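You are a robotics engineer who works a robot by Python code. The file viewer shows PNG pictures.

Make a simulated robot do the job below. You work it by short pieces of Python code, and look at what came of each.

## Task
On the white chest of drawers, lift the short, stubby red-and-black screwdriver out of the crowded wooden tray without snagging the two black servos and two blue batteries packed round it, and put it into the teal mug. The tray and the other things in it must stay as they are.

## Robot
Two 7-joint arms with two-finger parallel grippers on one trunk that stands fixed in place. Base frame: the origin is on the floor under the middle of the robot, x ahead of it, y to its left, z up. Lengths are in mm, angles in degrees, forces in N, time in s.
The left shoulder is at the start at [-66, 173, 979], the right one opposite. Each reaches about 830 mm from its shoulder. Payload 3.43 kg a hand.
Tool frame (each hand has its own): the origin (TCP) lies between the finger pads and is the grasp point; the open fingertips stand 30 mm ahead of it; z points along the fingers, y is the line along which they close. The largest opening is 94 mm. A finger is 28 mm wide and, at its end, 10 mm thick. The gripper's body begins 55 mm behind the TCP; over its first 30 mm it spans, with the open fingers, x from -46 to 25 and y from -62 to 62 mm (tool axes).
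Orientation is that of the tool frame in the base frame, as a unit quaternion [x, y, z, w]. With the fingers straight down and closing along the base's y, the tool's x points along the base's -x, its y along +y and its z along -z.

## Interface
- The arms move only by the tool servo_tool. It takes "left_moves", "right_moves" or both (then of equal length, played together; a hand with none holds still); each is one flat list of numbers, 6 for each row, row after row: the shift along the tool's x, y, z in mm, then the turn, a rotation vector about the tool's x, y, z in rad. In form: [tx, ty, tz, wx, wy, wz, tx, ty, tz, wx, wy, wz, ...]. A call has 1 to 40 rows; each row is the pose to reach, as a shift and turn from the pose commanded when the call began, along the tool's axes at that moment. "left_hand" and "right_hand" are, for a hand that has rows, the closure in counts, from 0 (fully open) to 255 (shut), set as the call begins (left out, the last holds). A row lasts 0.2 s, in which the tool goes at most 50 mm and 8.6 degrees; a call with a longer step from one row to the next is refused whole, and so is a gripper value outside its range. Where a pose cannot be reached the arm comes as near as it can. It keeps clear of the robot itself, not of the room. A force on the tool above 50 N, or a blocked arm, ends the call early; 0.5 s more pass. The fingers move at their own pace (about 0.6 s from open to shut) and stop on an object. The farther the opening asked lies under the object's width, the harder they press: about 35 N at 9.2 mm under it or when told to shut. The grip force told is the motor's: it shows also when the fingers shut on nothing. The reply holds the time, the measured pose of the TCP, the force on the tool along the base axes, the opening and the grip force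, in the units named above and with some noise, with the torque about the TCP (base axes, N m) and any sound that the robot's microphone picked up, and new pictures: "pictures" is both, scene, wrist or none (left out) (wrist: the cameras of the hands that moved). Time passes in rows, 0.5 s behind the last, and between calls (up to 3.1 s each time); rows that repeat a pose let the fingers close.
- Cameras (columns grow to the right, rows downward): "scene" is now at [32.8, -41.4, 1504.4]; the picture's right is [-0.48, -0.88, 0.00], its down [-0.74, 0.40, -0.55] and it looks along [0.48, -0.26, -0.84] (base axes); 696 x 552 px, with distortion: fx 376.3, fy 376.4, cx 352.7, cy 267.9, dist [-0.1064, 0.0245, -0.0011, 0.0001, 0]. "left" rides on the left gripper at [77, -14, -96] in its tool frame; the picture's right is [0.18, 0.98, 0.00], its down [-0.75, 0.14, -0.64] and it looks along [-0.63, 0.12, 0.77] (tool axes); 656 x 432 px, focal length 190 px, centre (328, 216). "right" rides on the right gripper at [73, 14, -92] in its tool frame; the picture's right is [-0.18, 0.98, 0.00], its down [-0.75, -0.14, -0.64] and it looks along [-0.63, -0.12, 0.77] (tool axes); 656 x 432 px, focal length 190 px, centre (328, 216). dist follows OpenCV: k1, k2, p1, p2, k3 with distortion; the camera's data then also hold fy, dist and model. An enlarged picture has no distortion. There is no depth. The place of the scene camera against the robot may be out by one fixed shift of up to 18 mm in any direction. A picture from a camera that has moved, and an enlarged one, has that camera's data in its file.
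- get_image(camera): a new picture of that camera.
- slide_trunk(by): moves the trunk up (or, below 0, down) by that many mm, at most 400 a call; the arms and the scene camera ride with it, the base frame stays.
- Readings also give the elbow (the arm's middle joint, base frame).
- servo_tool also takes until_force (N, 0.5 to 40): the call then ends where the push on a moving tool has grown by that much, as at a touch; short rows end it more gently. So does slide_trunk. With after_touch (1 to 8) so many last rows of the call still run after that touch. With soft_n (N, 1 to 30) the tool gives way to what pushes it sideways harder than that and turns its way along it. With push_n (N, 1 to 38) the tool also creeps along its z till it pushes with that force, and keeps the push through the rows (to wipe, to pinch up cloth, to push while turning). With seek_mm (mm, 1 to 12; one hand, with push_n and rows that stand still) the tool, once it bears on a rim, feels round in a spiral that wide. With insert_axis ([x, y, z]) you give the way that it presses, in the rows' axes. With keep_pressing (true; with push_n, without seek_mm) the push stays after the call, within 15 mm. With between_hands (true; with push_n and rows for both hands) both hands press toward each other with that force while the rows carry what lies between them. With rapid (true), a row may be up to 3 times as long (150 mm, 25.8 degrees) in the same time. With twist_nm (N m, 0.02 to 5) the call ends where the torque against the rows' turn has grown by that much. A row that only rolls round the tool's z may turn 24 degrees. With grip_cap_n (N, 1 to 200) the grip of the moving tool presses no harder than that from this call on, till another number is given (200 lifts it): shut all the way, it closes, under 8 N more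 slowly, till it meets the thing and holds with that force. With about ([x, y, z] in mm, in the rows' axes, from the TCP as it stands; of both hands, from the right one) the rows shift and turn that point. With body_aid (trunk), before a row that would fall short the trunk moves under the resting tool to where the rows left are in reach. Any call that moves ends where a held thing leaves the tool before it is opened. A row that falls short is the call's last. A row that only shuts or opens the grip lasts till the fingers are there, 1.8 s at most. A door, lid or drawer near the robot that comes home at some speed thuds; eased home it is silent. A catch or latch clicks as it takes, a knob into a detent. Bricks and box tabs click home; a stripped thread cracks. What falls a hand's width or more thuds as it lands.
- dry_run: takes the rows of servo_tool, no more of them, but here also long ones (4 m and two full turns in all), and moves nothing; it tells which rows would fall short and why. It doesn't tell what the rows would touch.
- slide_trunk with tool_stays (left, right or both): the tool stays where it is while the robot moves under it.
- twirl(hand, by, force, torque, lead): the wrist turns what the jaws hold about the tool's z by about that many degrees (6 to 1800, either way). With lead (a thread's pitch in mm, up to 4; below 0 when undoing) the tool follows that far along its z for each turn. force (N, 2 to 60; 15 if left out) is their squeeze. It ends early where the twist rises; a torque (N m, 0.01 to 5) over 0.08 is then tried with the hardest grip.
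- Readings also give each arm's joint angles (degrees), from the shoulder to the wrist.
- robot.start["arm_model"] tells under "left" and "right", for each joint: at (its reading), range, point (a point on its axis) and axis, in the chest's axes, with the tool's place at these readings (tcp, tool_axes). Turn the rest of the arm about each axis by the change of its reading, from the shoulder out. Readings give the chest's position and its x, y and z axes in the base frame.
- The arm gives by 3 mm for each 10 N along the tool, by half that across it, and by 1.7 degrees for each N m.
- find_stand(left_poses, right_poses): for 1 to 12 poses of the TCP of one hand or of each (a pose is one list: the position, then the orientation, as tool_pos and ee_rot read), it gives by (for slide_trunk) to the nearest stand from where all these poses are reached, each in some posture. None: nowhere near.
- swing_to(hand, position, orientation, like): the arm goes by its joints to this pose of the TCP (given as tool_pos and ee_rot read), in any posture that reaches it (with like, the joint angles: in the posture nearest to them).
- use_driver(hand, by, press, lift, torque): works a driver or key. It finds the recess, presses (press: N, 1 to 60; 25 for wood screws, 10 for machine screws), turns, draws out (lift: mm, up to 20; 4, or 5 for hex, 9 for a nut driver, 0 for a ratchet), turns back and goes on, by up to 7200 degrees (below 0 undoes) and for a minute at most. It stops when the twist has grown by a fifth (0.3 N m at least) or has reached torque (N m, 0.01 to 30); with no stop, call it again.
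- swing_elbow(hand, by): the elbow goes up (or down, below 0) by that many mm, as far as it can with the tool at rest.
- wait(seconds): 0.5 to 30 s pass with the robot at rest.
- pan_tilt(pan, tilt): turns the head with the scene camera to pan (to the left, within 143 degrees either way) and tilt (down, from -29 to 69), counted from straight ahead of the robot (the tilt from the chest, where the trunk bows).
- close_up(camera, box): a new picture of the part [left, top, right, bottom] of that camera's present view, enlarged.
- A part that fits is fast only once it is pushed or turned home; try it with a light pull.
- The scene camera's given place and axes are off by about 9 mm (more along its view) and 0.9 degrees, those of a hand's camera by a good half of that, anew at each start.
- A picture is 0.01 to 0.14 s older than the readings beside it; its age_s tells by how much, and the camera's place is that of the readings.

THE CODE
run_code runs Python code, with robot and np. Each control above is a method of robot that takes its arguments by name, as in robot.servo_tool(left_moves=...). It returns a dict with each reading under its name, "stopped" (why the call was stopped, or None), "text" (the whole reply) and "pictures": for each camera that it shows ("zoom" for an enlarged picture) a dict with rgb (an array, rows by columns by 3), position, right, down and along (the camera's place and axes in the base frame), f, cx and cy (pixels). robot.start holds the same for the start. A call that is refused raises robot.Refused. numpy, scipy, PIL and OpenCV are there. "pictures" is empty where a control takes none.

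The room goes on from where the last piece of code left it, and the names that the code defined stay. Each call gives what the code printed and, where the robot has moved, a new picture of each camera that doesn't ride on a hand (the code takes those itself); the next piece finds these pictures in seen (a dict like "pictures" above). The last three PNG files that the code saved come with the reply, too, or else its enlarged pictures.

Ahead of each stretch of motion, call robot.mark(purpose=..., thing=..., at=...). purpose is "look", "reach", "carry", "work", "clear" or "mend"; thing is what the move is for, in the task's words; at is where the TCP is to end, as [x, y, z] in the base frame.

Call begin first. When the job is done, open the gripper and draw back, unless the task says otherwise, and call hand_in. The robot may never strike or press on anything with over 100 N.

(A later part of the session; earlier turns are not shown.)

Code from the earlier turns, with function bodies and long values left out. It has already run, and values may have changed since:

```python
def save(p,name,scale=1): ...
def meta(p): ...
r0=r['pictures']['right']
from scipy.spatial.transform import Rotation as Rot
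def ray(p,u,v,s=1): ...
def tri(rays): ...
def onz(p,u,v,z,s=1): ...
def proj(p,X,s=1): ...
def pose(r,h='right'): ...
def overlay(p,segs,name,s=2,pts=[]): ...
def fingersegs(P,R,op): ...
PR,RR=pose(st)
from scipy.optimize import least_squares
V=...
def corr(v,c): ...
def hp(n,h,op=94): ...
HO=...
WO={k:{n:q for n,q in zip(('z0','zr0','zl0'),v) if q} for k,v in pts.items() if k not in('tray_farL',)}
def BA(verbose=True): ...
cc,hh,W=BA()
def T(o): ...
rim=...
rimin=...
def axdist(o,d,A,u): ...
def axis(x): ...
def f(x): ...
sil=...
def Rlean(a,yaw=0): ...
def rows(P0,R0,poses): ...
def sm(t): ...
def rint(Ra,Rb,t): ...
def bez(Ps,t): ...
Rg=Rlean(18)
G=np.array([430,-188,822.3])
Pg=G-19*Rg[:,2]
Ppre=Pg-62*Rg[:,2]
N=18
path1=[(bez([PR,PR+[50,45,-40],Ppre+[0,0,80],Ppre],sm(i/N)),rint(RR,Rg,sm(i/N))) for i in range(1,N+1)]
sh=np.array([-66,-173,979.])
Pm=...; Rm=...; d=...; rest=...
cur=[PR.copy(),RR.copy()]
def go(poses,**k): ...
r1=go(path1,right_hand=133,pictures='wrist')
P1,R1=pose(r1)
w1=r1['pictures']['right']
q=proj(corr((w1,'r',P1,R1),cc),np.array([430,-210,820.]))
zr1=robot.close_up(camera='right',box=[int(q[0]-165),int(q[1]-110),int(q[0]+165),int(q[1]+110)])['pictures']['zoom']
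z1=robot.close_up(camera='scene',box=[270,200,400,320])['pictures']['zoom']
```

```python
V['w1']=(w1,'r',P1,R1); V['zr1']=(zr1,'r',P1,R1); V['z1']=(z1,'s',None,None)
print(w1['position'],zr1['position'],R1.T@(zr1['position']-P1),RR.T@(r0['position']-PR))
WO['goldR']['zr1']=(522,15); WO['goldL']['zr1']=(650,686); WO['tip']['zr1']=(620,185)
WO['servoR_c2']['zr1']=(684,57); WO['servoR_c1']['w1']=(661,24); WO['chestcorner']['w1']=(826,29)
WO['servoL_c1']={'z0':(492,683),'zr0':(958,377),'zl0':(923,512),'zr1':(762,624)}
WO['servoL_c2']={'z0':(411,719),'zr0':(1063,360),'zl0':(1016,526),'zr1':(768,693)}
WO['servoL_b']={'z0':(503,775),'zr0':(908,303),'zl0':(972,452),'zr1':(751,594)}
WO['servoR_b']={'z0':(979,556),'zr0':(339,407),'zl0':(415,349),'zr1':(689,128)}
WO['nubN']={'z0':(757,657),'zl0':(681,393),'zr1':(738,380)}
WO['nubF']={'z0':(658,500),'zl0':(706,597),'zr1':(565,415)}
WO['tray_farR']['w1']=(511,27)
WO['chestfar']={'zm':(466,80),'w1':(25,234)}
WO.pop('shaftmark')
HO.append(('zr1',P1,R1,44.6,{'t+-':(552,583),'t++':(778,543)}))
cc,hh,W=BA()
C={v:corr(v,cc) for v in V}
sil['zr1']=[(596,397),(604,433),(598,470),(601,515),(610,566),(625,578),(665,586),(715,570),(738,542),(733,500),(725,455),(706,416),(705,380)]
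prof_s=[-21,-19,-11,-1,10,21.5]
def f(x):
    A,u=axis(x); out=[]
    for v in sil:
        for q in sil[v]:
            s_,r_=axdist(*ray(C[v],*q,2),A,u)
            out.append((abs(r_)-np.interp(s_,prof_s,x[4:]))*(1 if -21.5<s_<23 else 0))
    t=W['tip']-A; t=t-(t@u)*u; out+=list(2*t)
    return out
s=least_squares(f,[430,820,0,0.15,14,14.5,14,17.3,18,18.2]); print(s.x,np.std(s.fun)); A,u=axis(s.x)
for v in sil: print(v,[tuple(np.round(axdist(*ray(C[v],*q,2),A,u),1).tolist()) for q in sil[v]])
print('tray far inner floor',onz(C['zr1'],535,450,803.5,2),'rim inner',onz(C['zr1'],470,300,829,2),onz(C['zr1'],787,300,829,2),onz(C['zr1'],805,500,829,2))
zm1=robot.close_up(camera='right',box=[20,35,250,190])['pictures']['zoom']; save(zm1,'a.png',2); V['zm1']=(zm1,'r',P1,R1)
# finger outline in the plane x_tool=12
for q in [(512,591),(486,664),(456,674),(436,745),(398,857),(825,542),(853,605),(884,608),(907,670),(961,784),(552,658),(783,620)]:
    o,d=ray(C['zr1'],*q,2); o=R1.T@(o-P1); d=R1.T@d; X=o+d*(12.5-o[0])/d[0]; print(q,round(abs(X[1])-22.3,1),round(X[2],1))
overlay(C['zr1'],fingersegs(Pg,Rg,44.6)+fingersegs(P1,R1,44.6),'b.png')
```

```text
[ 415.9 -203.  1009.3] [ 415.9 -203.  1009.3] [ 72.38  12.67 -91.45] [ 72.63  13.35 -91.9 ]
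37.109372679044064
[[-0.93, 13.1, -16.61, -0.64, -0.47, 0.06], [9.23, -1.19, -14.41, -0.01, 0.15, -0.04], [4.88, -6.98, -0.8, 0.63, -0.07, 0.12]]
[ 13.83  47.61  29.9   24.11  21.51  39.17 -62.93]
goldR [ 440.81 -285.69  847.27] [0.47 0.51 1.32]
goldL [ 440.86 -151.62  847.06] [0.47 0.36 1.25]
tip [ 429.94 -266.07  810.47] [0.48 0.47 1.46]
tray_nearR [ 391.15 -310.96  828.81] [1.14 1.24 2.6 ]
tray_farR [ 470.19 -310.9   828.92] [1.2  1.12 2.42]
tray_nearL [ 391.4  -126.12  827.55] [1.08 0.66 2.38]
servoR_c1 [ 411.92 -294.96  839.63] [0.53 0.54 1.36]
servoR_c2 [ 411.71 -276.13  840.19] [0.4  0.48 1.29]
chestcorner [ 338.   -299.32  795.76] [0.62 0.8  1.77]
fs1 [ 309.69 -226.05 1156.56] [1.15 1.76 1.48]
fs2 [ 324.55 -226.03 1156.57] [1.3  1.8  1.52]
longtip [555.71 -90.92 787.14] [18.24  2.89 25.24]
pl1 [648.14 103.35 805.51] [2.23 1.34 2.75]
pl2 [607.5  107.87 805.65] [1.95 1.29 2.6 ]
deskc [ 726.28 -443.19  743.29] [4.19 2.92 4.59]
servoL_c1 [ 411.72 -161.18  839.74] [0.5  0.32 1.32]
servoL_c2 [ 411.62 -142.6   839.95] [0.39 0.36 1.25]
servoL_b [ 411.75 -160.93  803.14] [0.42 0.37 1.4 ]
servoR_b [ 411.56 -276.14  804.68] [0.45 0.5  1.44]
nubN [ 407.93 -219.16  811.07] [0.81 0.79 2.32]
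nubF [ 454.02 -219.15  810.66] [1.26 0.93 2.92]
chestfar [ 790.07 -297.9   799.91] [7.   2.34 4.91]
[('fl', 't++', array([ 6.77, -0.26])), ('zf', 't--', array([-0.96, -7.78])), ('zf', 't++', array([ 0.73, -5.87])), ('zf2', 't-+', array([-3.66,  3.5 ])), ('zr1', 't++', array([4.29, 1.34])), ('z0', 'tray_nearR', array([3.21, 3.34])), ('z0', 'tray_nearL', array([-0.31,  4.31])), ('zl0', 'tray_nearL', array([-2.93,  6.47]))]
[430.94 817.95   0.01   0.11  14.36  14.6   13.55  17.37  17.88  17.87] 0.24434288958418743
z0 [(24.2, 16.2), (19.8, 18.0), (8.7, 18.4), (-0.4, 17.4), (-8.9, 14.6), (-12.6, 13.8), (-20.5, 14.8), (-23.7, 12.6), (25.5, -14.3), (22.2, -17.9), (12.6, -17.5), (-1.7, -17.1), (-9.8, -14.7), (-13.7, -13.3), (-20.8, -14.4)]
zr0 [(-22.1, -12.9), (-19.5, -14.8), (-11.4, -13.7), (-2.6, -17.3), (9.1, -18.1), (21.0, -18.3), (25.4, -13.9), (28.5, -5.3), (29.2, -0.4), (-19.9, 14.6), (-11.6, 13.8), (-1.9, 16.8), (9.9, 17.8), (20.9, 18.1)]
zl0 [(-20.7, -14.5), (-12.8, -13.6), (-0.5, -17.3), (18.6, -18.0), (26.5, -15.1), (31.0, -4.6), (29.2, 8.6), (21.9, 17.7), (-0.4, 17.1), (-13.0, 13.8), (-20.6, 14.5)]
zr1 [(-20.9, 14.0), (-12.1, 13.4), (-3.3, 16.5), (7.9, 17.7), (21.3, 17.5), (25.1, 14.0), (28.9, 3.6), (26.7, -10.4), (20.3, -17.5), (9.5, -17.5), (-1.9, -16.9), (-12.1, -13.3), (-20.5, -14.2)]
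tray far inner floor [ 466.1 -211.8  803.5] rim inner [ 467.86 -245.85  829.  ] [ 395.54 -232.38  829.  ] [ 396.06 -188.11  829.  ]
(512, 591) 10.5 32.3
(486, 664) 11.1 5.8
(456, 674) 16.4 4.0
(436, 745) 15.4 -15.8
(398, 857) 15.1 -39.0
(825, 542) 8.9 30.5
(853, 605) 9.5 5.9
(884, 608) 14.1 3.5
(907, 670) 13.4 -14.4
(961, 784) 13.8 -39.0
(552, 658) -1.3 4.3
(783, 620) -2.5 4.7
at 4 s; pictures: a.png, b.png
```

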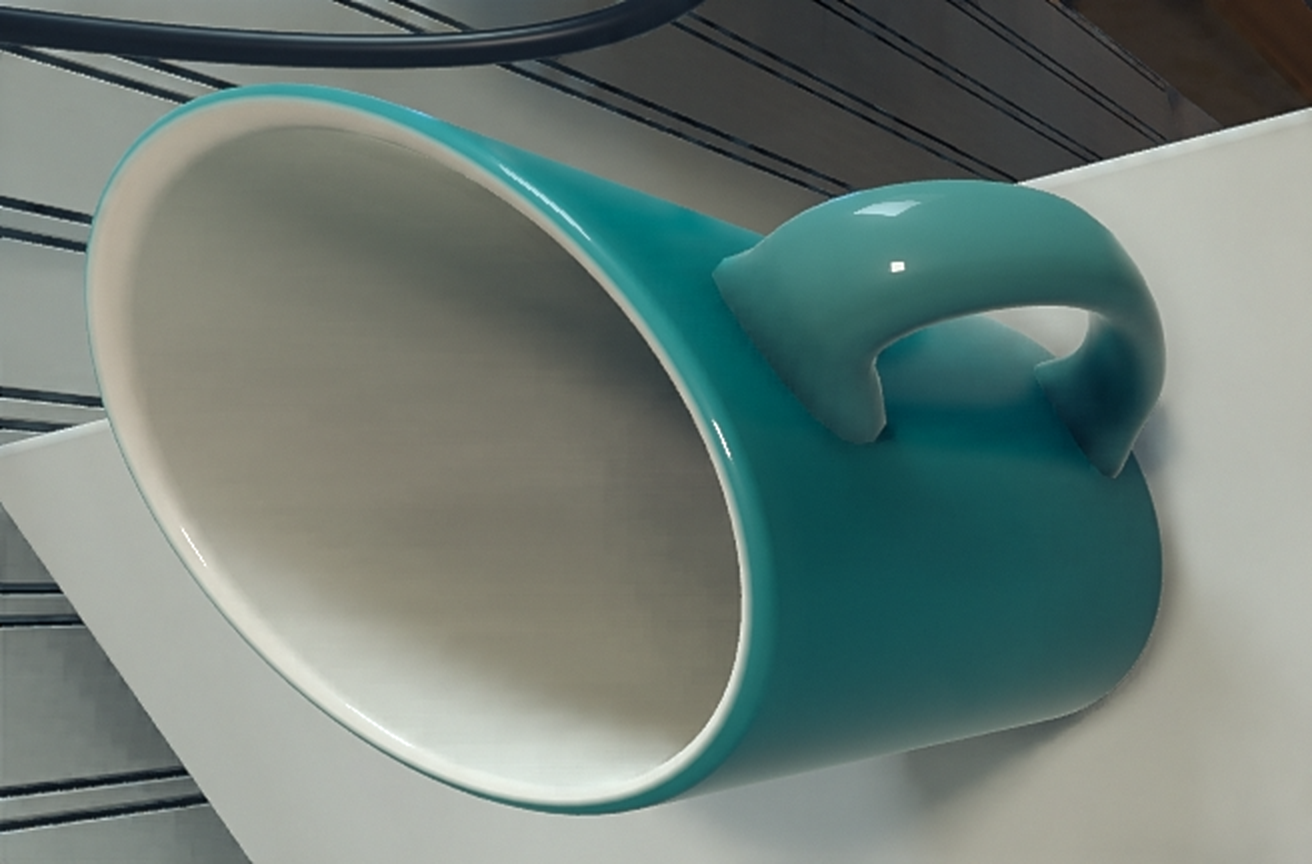

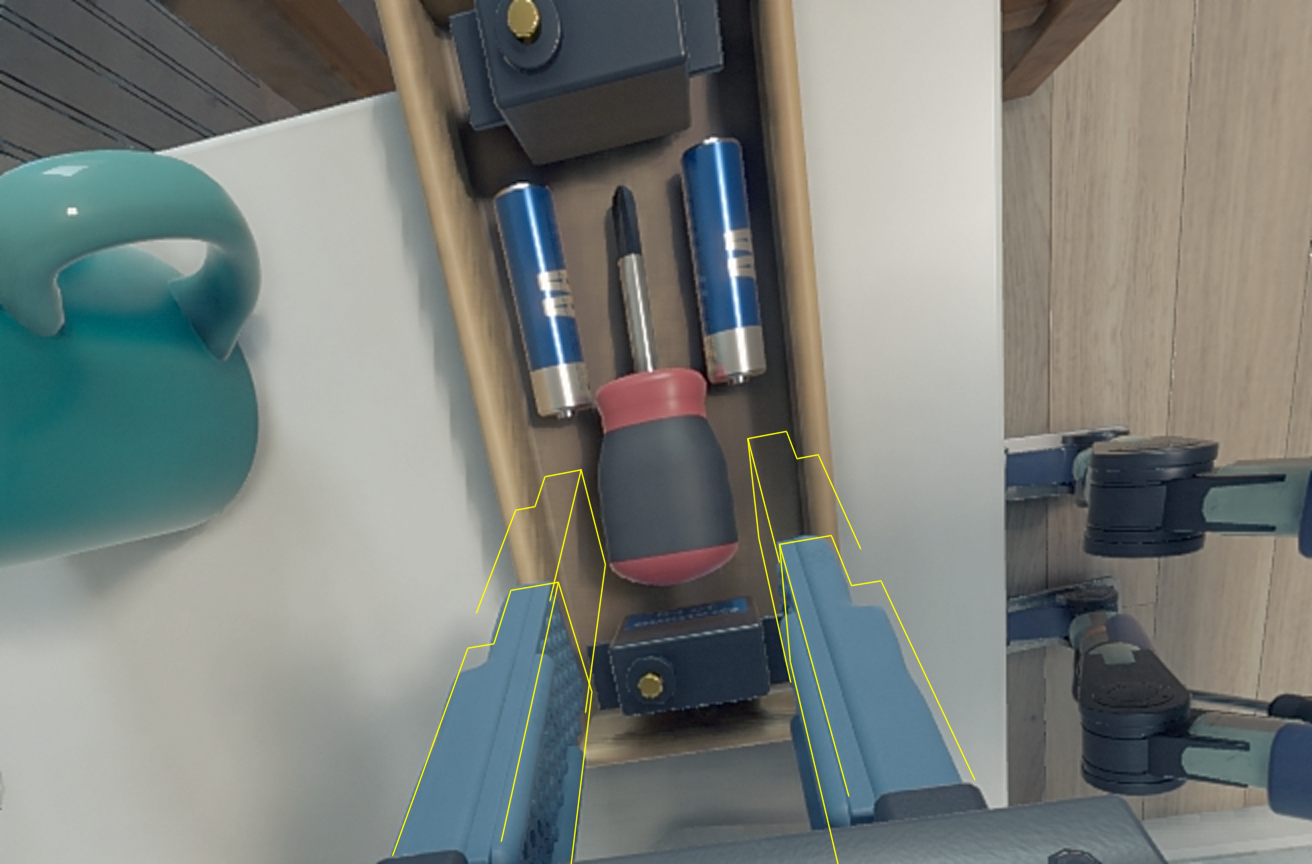

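```python
C={v:corr(v,cc) for v in V}
rim['zm1']=[(85,280),(110,178),(180,108),(280,83),(400,105),(110,425),(170,550),(280,682),(420,778),(570,814),(680,795)]
rimin['zm1']=[(133,300),(160,190),(300,127),(450,163),(560,235),(650,340),(720,480),(741,600),(715,715),(640,780),(550,785),(420,742),(280,637),(180,480)]
for rr in(rim,rimin):
    f=lambda x:[np.linalg.norm(onz(C[v],*q,x[2],2)[:2]-x[:2])-x[3] for v in rr for q in rr[v]]
    s=least_squares(f,[560,-250,890,40]); print('mug',s.x,np.std(s.fun))
G=np.array([431.7,-187.7,823.0]); Pg=G-19*Rg[:,2]
N=12
path2=[(cur[0]+(Pg-cur[0])*np.array([min(1,2*i/N),i/N,i/N]),Rg) for i in range(1,N+1)]
robot.mark(purpose='reach',thing='stubby red-and-black screwdriver',at=Pg.round(1).tolist())
r2=go(path2,until_force=4)
P2,R2=pose(r2)
zr2=robot.close_up(camera='right',box=[165,30,495,250])['pictures']['zoom']; overlay(zr2,[],'a.png')
z2=robot.close_up(camera='scene',box=[270,200,400,320])['pictures']['zoom']; overlay(z2,[],'b.png')
zl2=robot.close_up(camera='left',box=[180,105,290,180])['pictures']['zoom']; overlay(zl2,[],'c.png')
```

```text
mug [ 577.72 -246.21  893.71   39.36] 0.5248715031371997
mug [ 578.48 -246.29  892.3    35.91] 0.7715654809605745
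time: 7.0
right_tool_pos: [430.7, -180.9, 842.6]
right_ee_rot: [-0.698, 0.699, -0.113, -0.11]
right_ft_force: [0.3, 0.2, -0.1]
right_ft_torque: [0.01, -0.01, 0.02]
right_opening: 44.6
right_gripper_force: 0.0
right_joint angles: [0.7, 37.7, 18.6, 85.9, -55.1, 70.3, -50.1]
right_elbow: [195.2, -246.6, 1164.1]
right joints allow a turn about the tool's z of: [250.0, -130.0]
trunk travel left (down, up): [-257.0, 78.0]
chest position: [-95.3, 0.7, 983.8]
chest axes: [[0.9872, 0.0, -0.1593], [0.0, 1.0, 0.0], [0.1593, 0.0, 0.9872]]
head pan, tilt: [-28.4, 56.8]
stopped None
err [-1.    0.93  1.53] [-0.14 -0.25 -0.04]
at 7 s; pictures: scene, a.png, b.png, c.png
```

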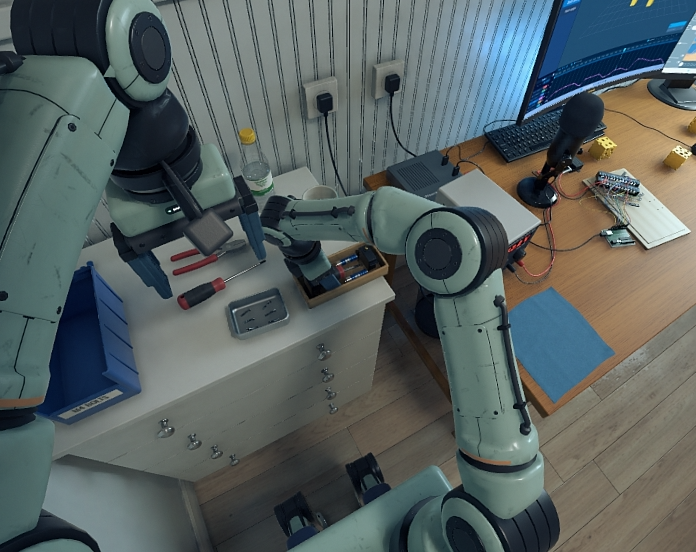

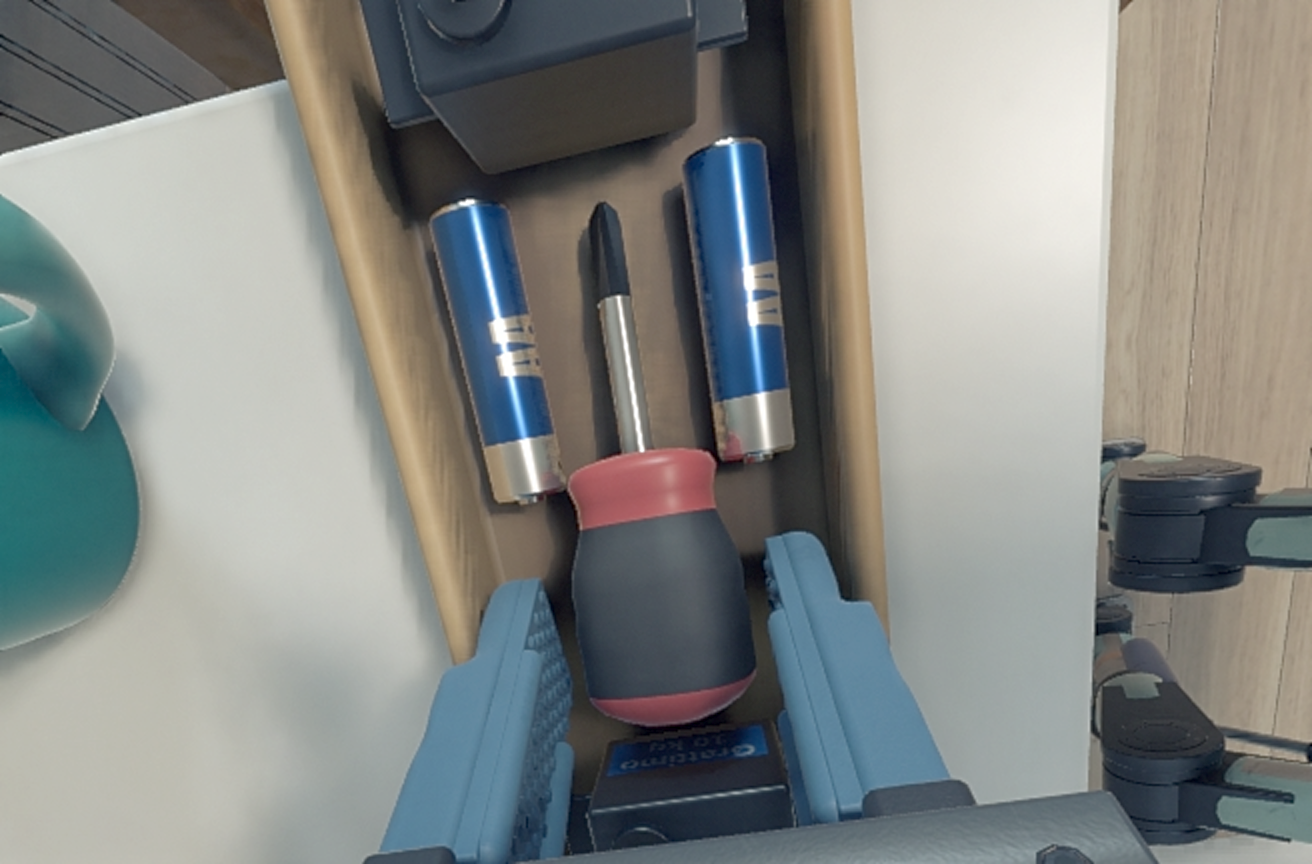

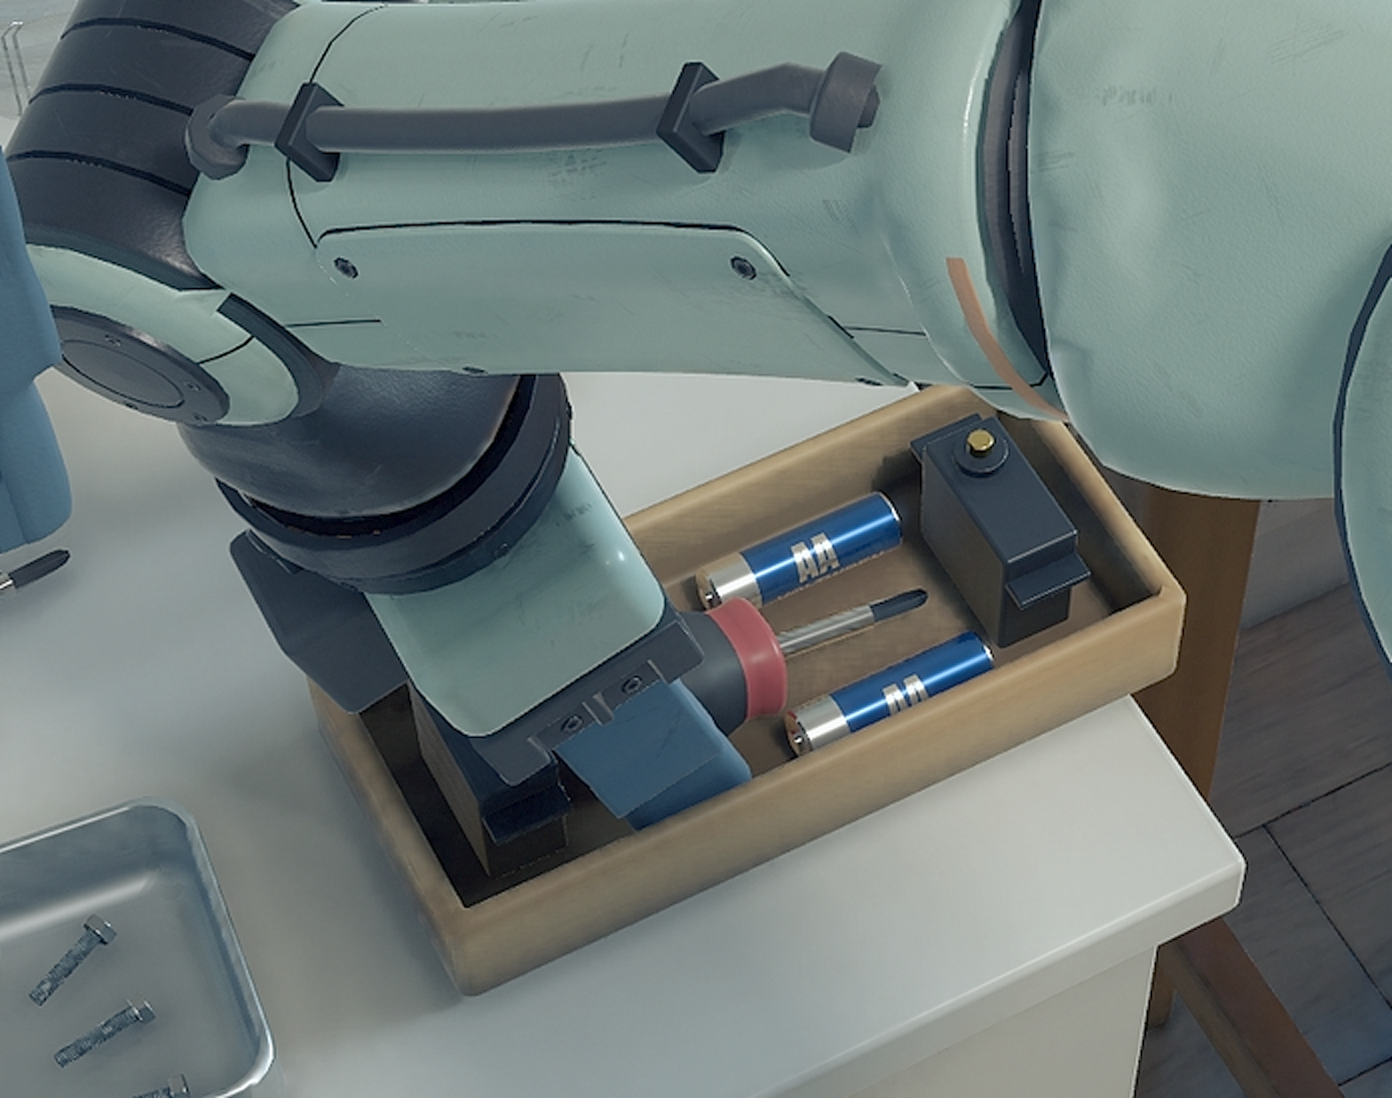

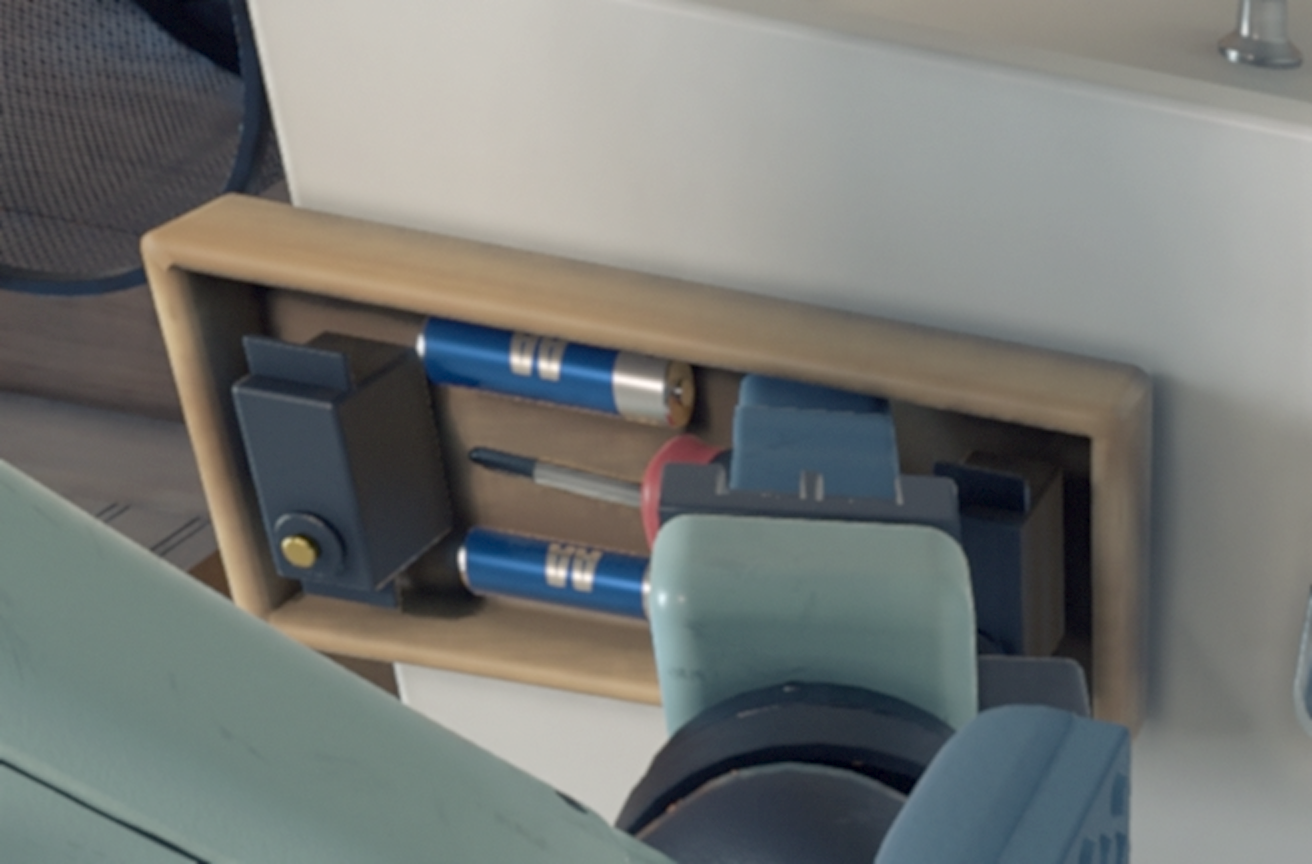

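```python
Pg2=Pg+2*Rg[:,2]
robot.mark(purpose='reach',thing='stubby red-and-black screwdriver',at=Pg2.round(1).tolist())
r3=go([(Pg2,Rg)]*4,right_hand=255,grip_cap_n=22)
P3,R3=pose(r3)
zr3=robot.close_up(camera='right',box=[165,30,495,250])['pictures']['zoom']; overlay(zr3,[],'a.png')
```

```text
time: 7.9
right_tool_pos: [431.1, -180.8, 841.0]
right_ee_rot: [-0.698, 0.698, -0.11, -0.112]
right_ft_force: [-0.3, 0.3, 3.1]
right_mean force: [0.39, 0.08, 1.84]
right_ft_torque: [-0.06, 0.0, 0.02]
right_opening: 35.4
right_gripper_force: 20.1
right_joint angles: [0.8, 38.0, 18.6, 85.4, -54.9, 70.6, -50.5]
right_elbow: [192.4, -245.8, 1159.2]
right joints allow a turn about the tool's z of: [250.0, -130.0]
trunk travel left (down, up): [-257.0, 78.0]
chest position: [-95.3, 0.7, 983.8]
chest axes: [[0.9872, 0.0, -0.1593], [0.0, 1.0, 0.0], [0.1593, 0.0, 0.9872]]
head pan, tilt: [-28.4, 56.8]
stopped None
err [-0.6   1.65  1.83] [-0.07  0.16 -0.03]
at 8 s; pictures: scene, a.png
```

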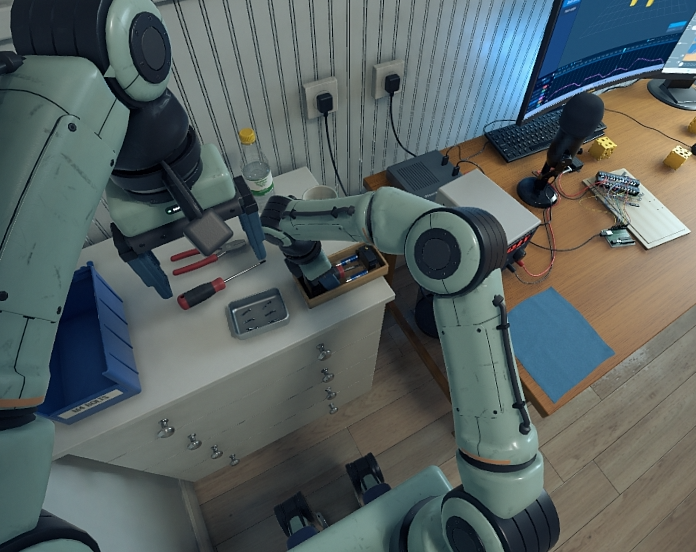

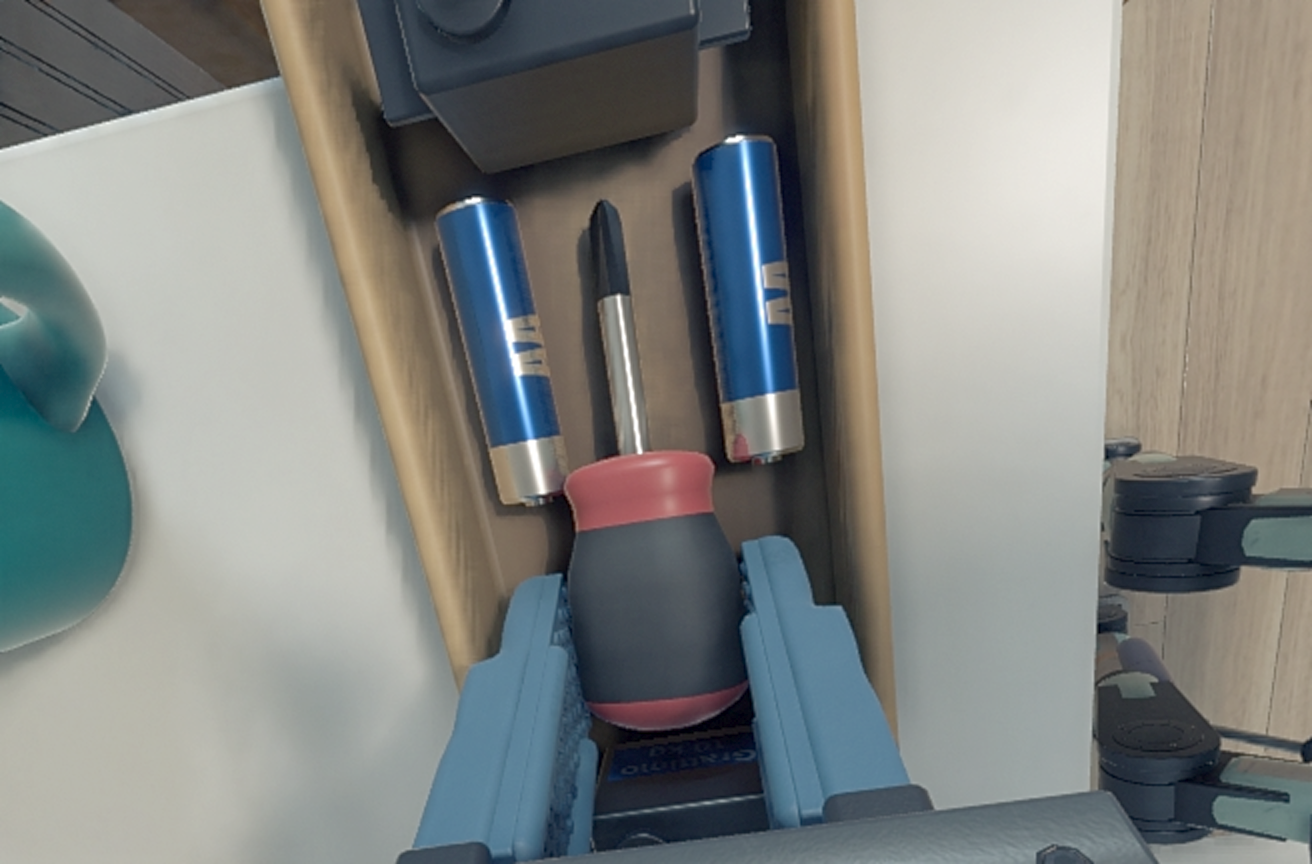

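```python
At=R3.T@(A+[0.3,0,0.8]-P3); tipt=R3.T@(W['tip']-P3); ut=(At-tipt)/np.linalg.norm(At-tipt); print(At,tipt,ut,np.degrees(np.arccos(-ut[2])))
def sdpts(At,ut):
    e1=np.cross(ut,[0,1,0]); e1/=np.linalg.norm(e1); e2=np.cross(ut,e1); th=np.linspace(0,2*np.pi,25)[:,None]
    return [At+s*ut+r*(np.cos(th)*e1+np.sin(th)*e2) for s,r in [(-66.5,0.5),(-61,3),(-45,3),(-21,14.5),(-11,13.6),(-1,17.4),(10,18),(21.5,18),(26,14),(30,3)]]
def fpts(op):
    L=[]
    for sg in(1,-1):
        for x in(-14,14):
            for z in np.linspace(5,30,14): L.append([x,sg*(op/2+10),z])
            for z in np.linspace(-55,5,31): L.append([x,sg*(op/2+15),z]); L.append([x,sg*(op/2),z])
    for x in(-46,25):
        for y in np.linspace(-62,62,30): L.append([x,y,-55])
    return np.array(L)
MC=np.array([578.0,-246.2]); ZR=895.0
def mclear(X):
    r=np.linalg.norm(X[:,:2]-MC,axis=1); dr=np.abs(r-37.4)-2.1; dz=X[:,2]-ZR
    return np.where((dr>0)&(dz>0),np.hypot(dr,dz),np.maximum(dr,dz)).min()
SD=np.vstack(sdpts(At,ut)); FP=fpts(42)
yaw=-50; hd=Rot.from_euler('z',yaw,degrees=True).apply([0,-1,0])
for be in(35,40,45,50,55,60,65):
    Rm=Rlean(-be,yaw); best=None
    for h in np.arange(-16,16,1.):
        for z in np.arange(930,870,-0.5):
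            Gm=np.array([*MC,z])+h*hd; Pm=Gm-19*Rm[:,2]
            if mclear(Pm+FP@Rm.T)<3 or mclear(Pm+SD@Rm.T)<4: break
            if best is None or z<best[0]: best=(z,h,(Pm+Rm@tipt-[*MC,0]).round(1),round((Pm+Rm@At)[2],1))
    print(be,best)
```

```text
[11.35 -0.21 27.11] [71.6   1.04 55.48] [-0.9  -0.02 -0.43] 64.78577162476267
35 (np.float64(899.0), np.float64(-9.0), array([-22.7, -17.7, 828.1]), np.float64(885.8))
40 (np.float64(897.5), np.float64(-9.0), array([-17.8, -13.6, 823.5]), np.float64(884.0))
45 (np.float64(898.0), np.float64(-11.0), array([-11.3,  -8.1, 821.6]), np.float64(884.2))
50 (np.float64(900.0), np.float64(-9.0), array([ -7.6,  -5. , 821.7]), np.float64(886.1))
55 (np.float64(901.5), np.float64(-8.0), array([ -3.1,  -1.2, 821.9]), np.float64(887.6))
60 (np.float64(903.5), np.float64(-6.0), array([  0.7,   2. , 823.3]), np.float64(889.6))
65 (np.float64(905.0), np.float64(-5.0), array([  5.3,   5.8, 824.7]), np.float64(891.3))
at 8 s; pictures: none, as the robot has not moved
```

```python
Pl=Pg2+[0,0,85]; N=8
robot.mark(purpose='carry',thing='stubby red-and-black screwdriver',at=Pl.round(1).tolist())
r4=go([(Pg2+(Pl-Pg2)*sm(i/N),Rg) for i in range(1,N+1)])
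P4,R4=pose(r4)
zr4=robot.close_up(camera='right',box=[165,30,495,250])['pictures']['zoom']
overlay(corr((zr4,'r',P4,R4),cc),[P4+L@R4.T for L in sdpts(At,ut)],'a.png')
z4=robot.close_up(camera='scene',box=[280,215,400,325])['pictures']['zoom']; save(z4,'b.png',2)
```

```text
time: 10.1
right_tool_pos: [431.4, -181.6, 925.5]
right_ee_rot: [0.698, -0.698, 0.109, 0.113]
right_ft_force: [0.4, 0.7, -1.5]
right_ft_torque: [0.02, -0.02, 0.0]
right_opening: 35.4
right_gripper_force: 20.1
right_joint angles: [-0.2, 32.1, 22.6, 80.4, -51.3, 80.8, -56.0]
right_elbow: [170.0, -247.8, 1188.9]
right joints allow a turn about the tool's z of: [240.0, -120.0]
trunk travel left (down, up): [-257.0, 78.0]
chest position: [-95.1, 0.7, 984.2]
chest axes: [[0.9873, 0.0, -0.1591], [0.0, 1.0, 0.0], [0.1591, 0.0, 0.9873]]
head pan, tilt: [-28.4, 56.8]
stopped None
err [-0.3   0.85  1.33] [-0.07  0.32 -0.05]
at 10 s; pictures: scene, a.png, b.png
```

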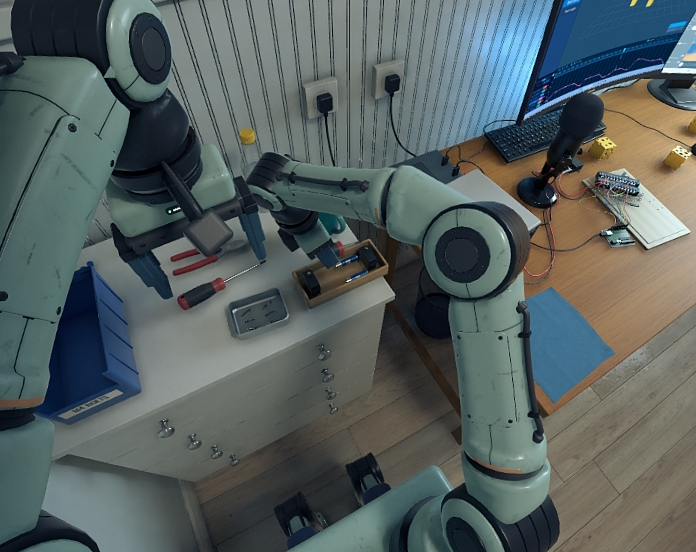

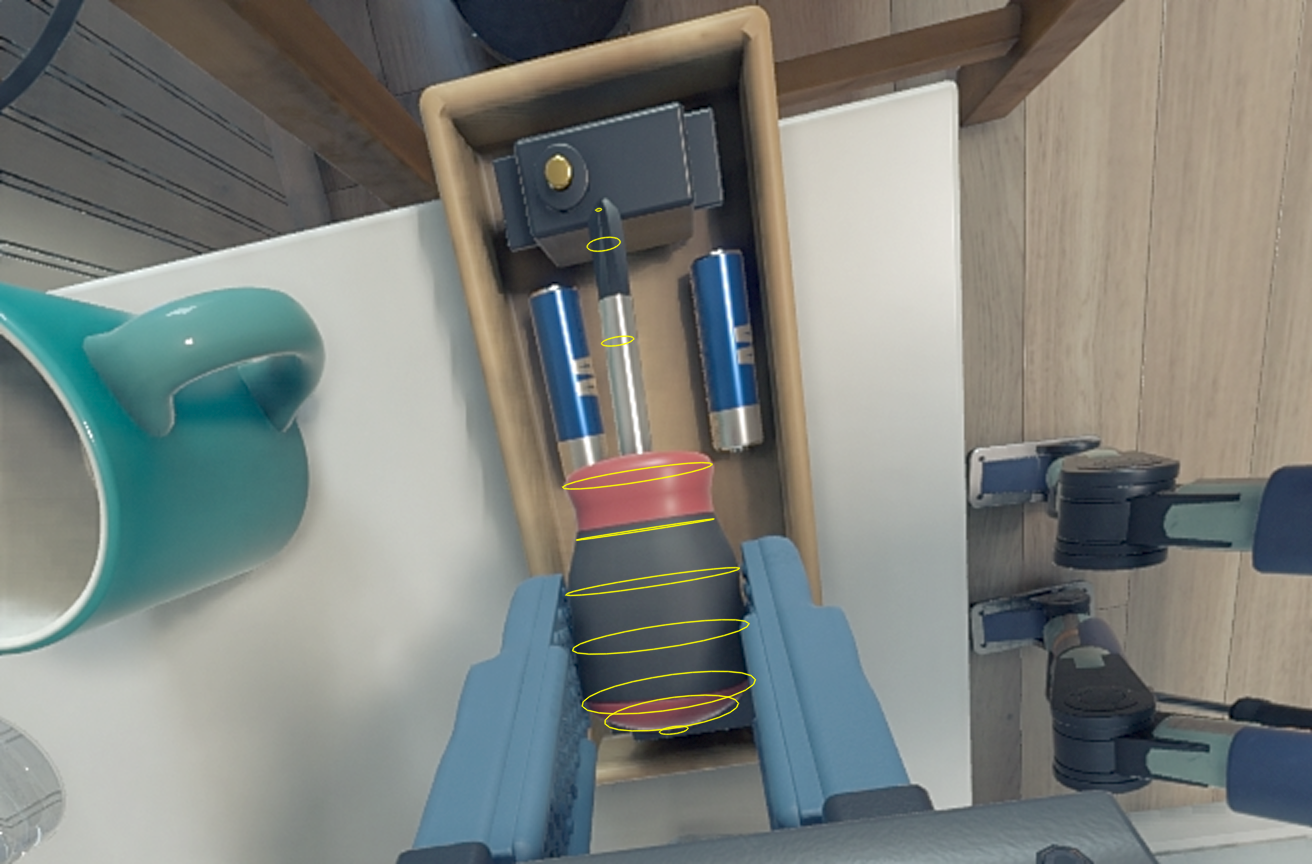

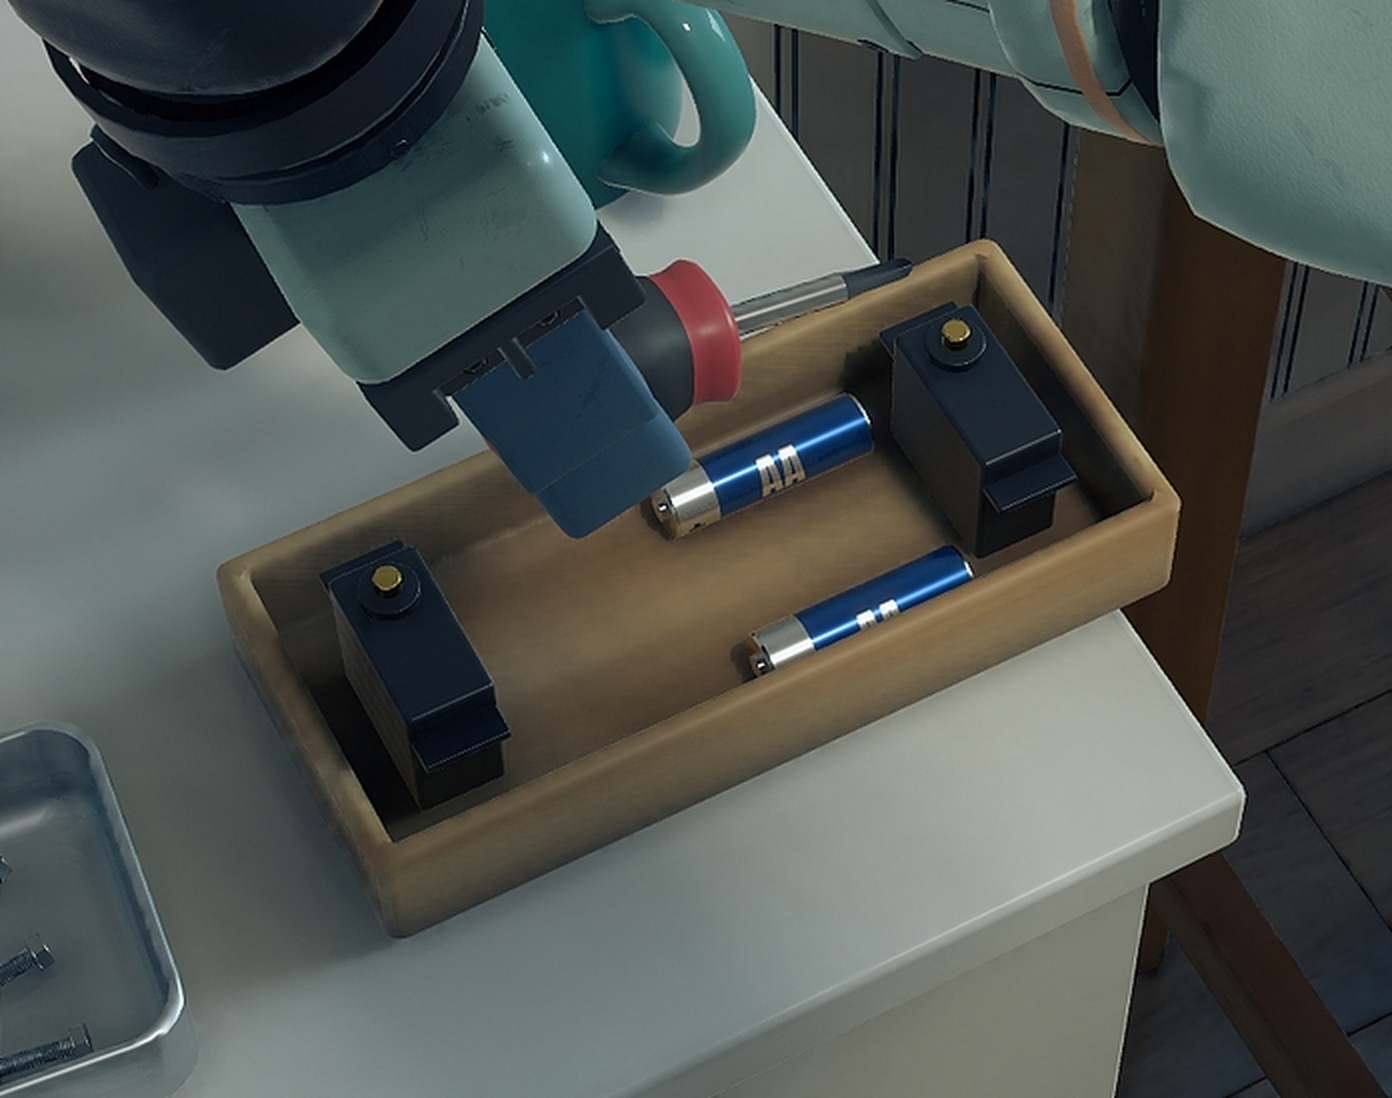

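```python
Rm=Rlean(-45,yaw); Gm=np.array([*MC,898.])-10*hd; Pm=Gm-19*Rm[:,2]
Pa=Pm+[0,0,60]; N=20
def cpath(t): return bez([Pl,Pl+[0,0,110],Pa+[-20,0,120],Pa],sm(t)),rint(Rg,Rm,sm(min(1,t/0.85)))
path3=[cpath(i/N) for i in range(1,N+1)]
cl=[round(min(mclear(P+SD@R.T),mclear(P+FP@R.T))) for P,R in [cpath(t) for t in np.linspace(0,1,60)]]; print(cl)
print([np.round(P+R@tipt).tolist() for P,R in path3])
d=robot.dry_run(right_moves=rows(cur[0],cur[1],path3+[(Pm,Rm)])); print(d['text'])
if min(cl)>=15 and 'every row' in d['text']:
    robot.mark(purpose='carry',thing='stubby screwdriver into the teal mug',at=Pm.round(1).tolist())
    r5=go(path3); P5,R5=pose(r5)
    th=np.linspace(0,2*np.pi,80)
    def circ(r,z): return np.c_[MC[0]+r*np.cos(th),MC[1]+r*np.sin(th),np.full(80,z)]
    zr5=robot.close_up(camera='right',box=[130,0,530,265])['pictures']['zoom']
    overlay(corr((zr5,'r',P5,R5),cc),[circ(39.4,893.7),circ(35.9,892.3)],'a.png')
    z5=robot.close_up(camera='scene',box=[260,130,400,250])['pictures']['zoom']
    overlay(corr((z5,'s',None,None),cc),[circ(39.4,893.7)]+fingersegs(P5,R5,35.4),'b.png')
```

```text
[83, 83, 83, 83, 83, 84, 84, 84, 85, 85, 86, 87, 88, 89, 90, 91, 92, 93, 94, 96, 97, 98, 98, 98, 97, 97, 94, 92, 89, 86, 83, 80, 77, 73, 70, 66, 62, 58, 54, 51, 47, 43, 39, 36, 32, 29, 25, 23, 20, 19, 18, 17, 18, 18, 18, 19, 19, 19, 19, 20]
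[[430.0, -267.0, 895.0], [429.0, -267.0, 899.0], [428.0, -265.0, 906.0], [428.0, -264.0, 914.0], [430.0, -263.0, 923.0], [434.0, -261.0, 932.0], [441.0, -260.0, 941.0], [451.0, -260.0, 948.0], [464.0, -259.0, 953.0], [479.0, -258.0, 956.0], [494.0, -258.0, 956.0], [510.0, -257.0, 953.0], [525.0, -256.0, 946.0], [538.0, -255.0, 937.0], [548.0, -254.0, 926.0], [556.0, -254.0, 914.0], [561.0, -254.0, 902.0], [564.0, -255.0, 891.0], [566.0, -255.0, 884.0], [566.0, -255.0, 882.0]]
every row is in reach
time: 14.5
right_tool_pos: [575.5, -247.4, 971.8]
right_ee_rot: [-0.317, 0.868, 0.13, 0.36]
right_ft_force: [0.5, -0.1, -0.6]
right_ft_torque: [0.04, 0.01, -0.01]
right_opening: 35.4
right_gripper_force: 19.5
right_joint angles: [26.8, 36.6, 33.4, 60.4, -3.6, 47.0, -54.9]
right_elbow: [164.4, -331.1, 1145.1]
right joints allow a turn about the tool's z of: [250.0, -140.0]
trunk travel left (down, up): [-257.0, 78.0]
chest position: [-95.1, 0.7, 984.2]
chest axes: [[0.9873, 0.0, -0.1591], [0.0, 1.0, 0.0], [0.1591, 0.0, 0.9873]]
head pan, tilt: [-28.4, 56.8]
stopped None
err [0.13 1.01 0.36] [-0.11 -0.09  0.06]
at 14 s; pictures: scene, a.png, b.png
```

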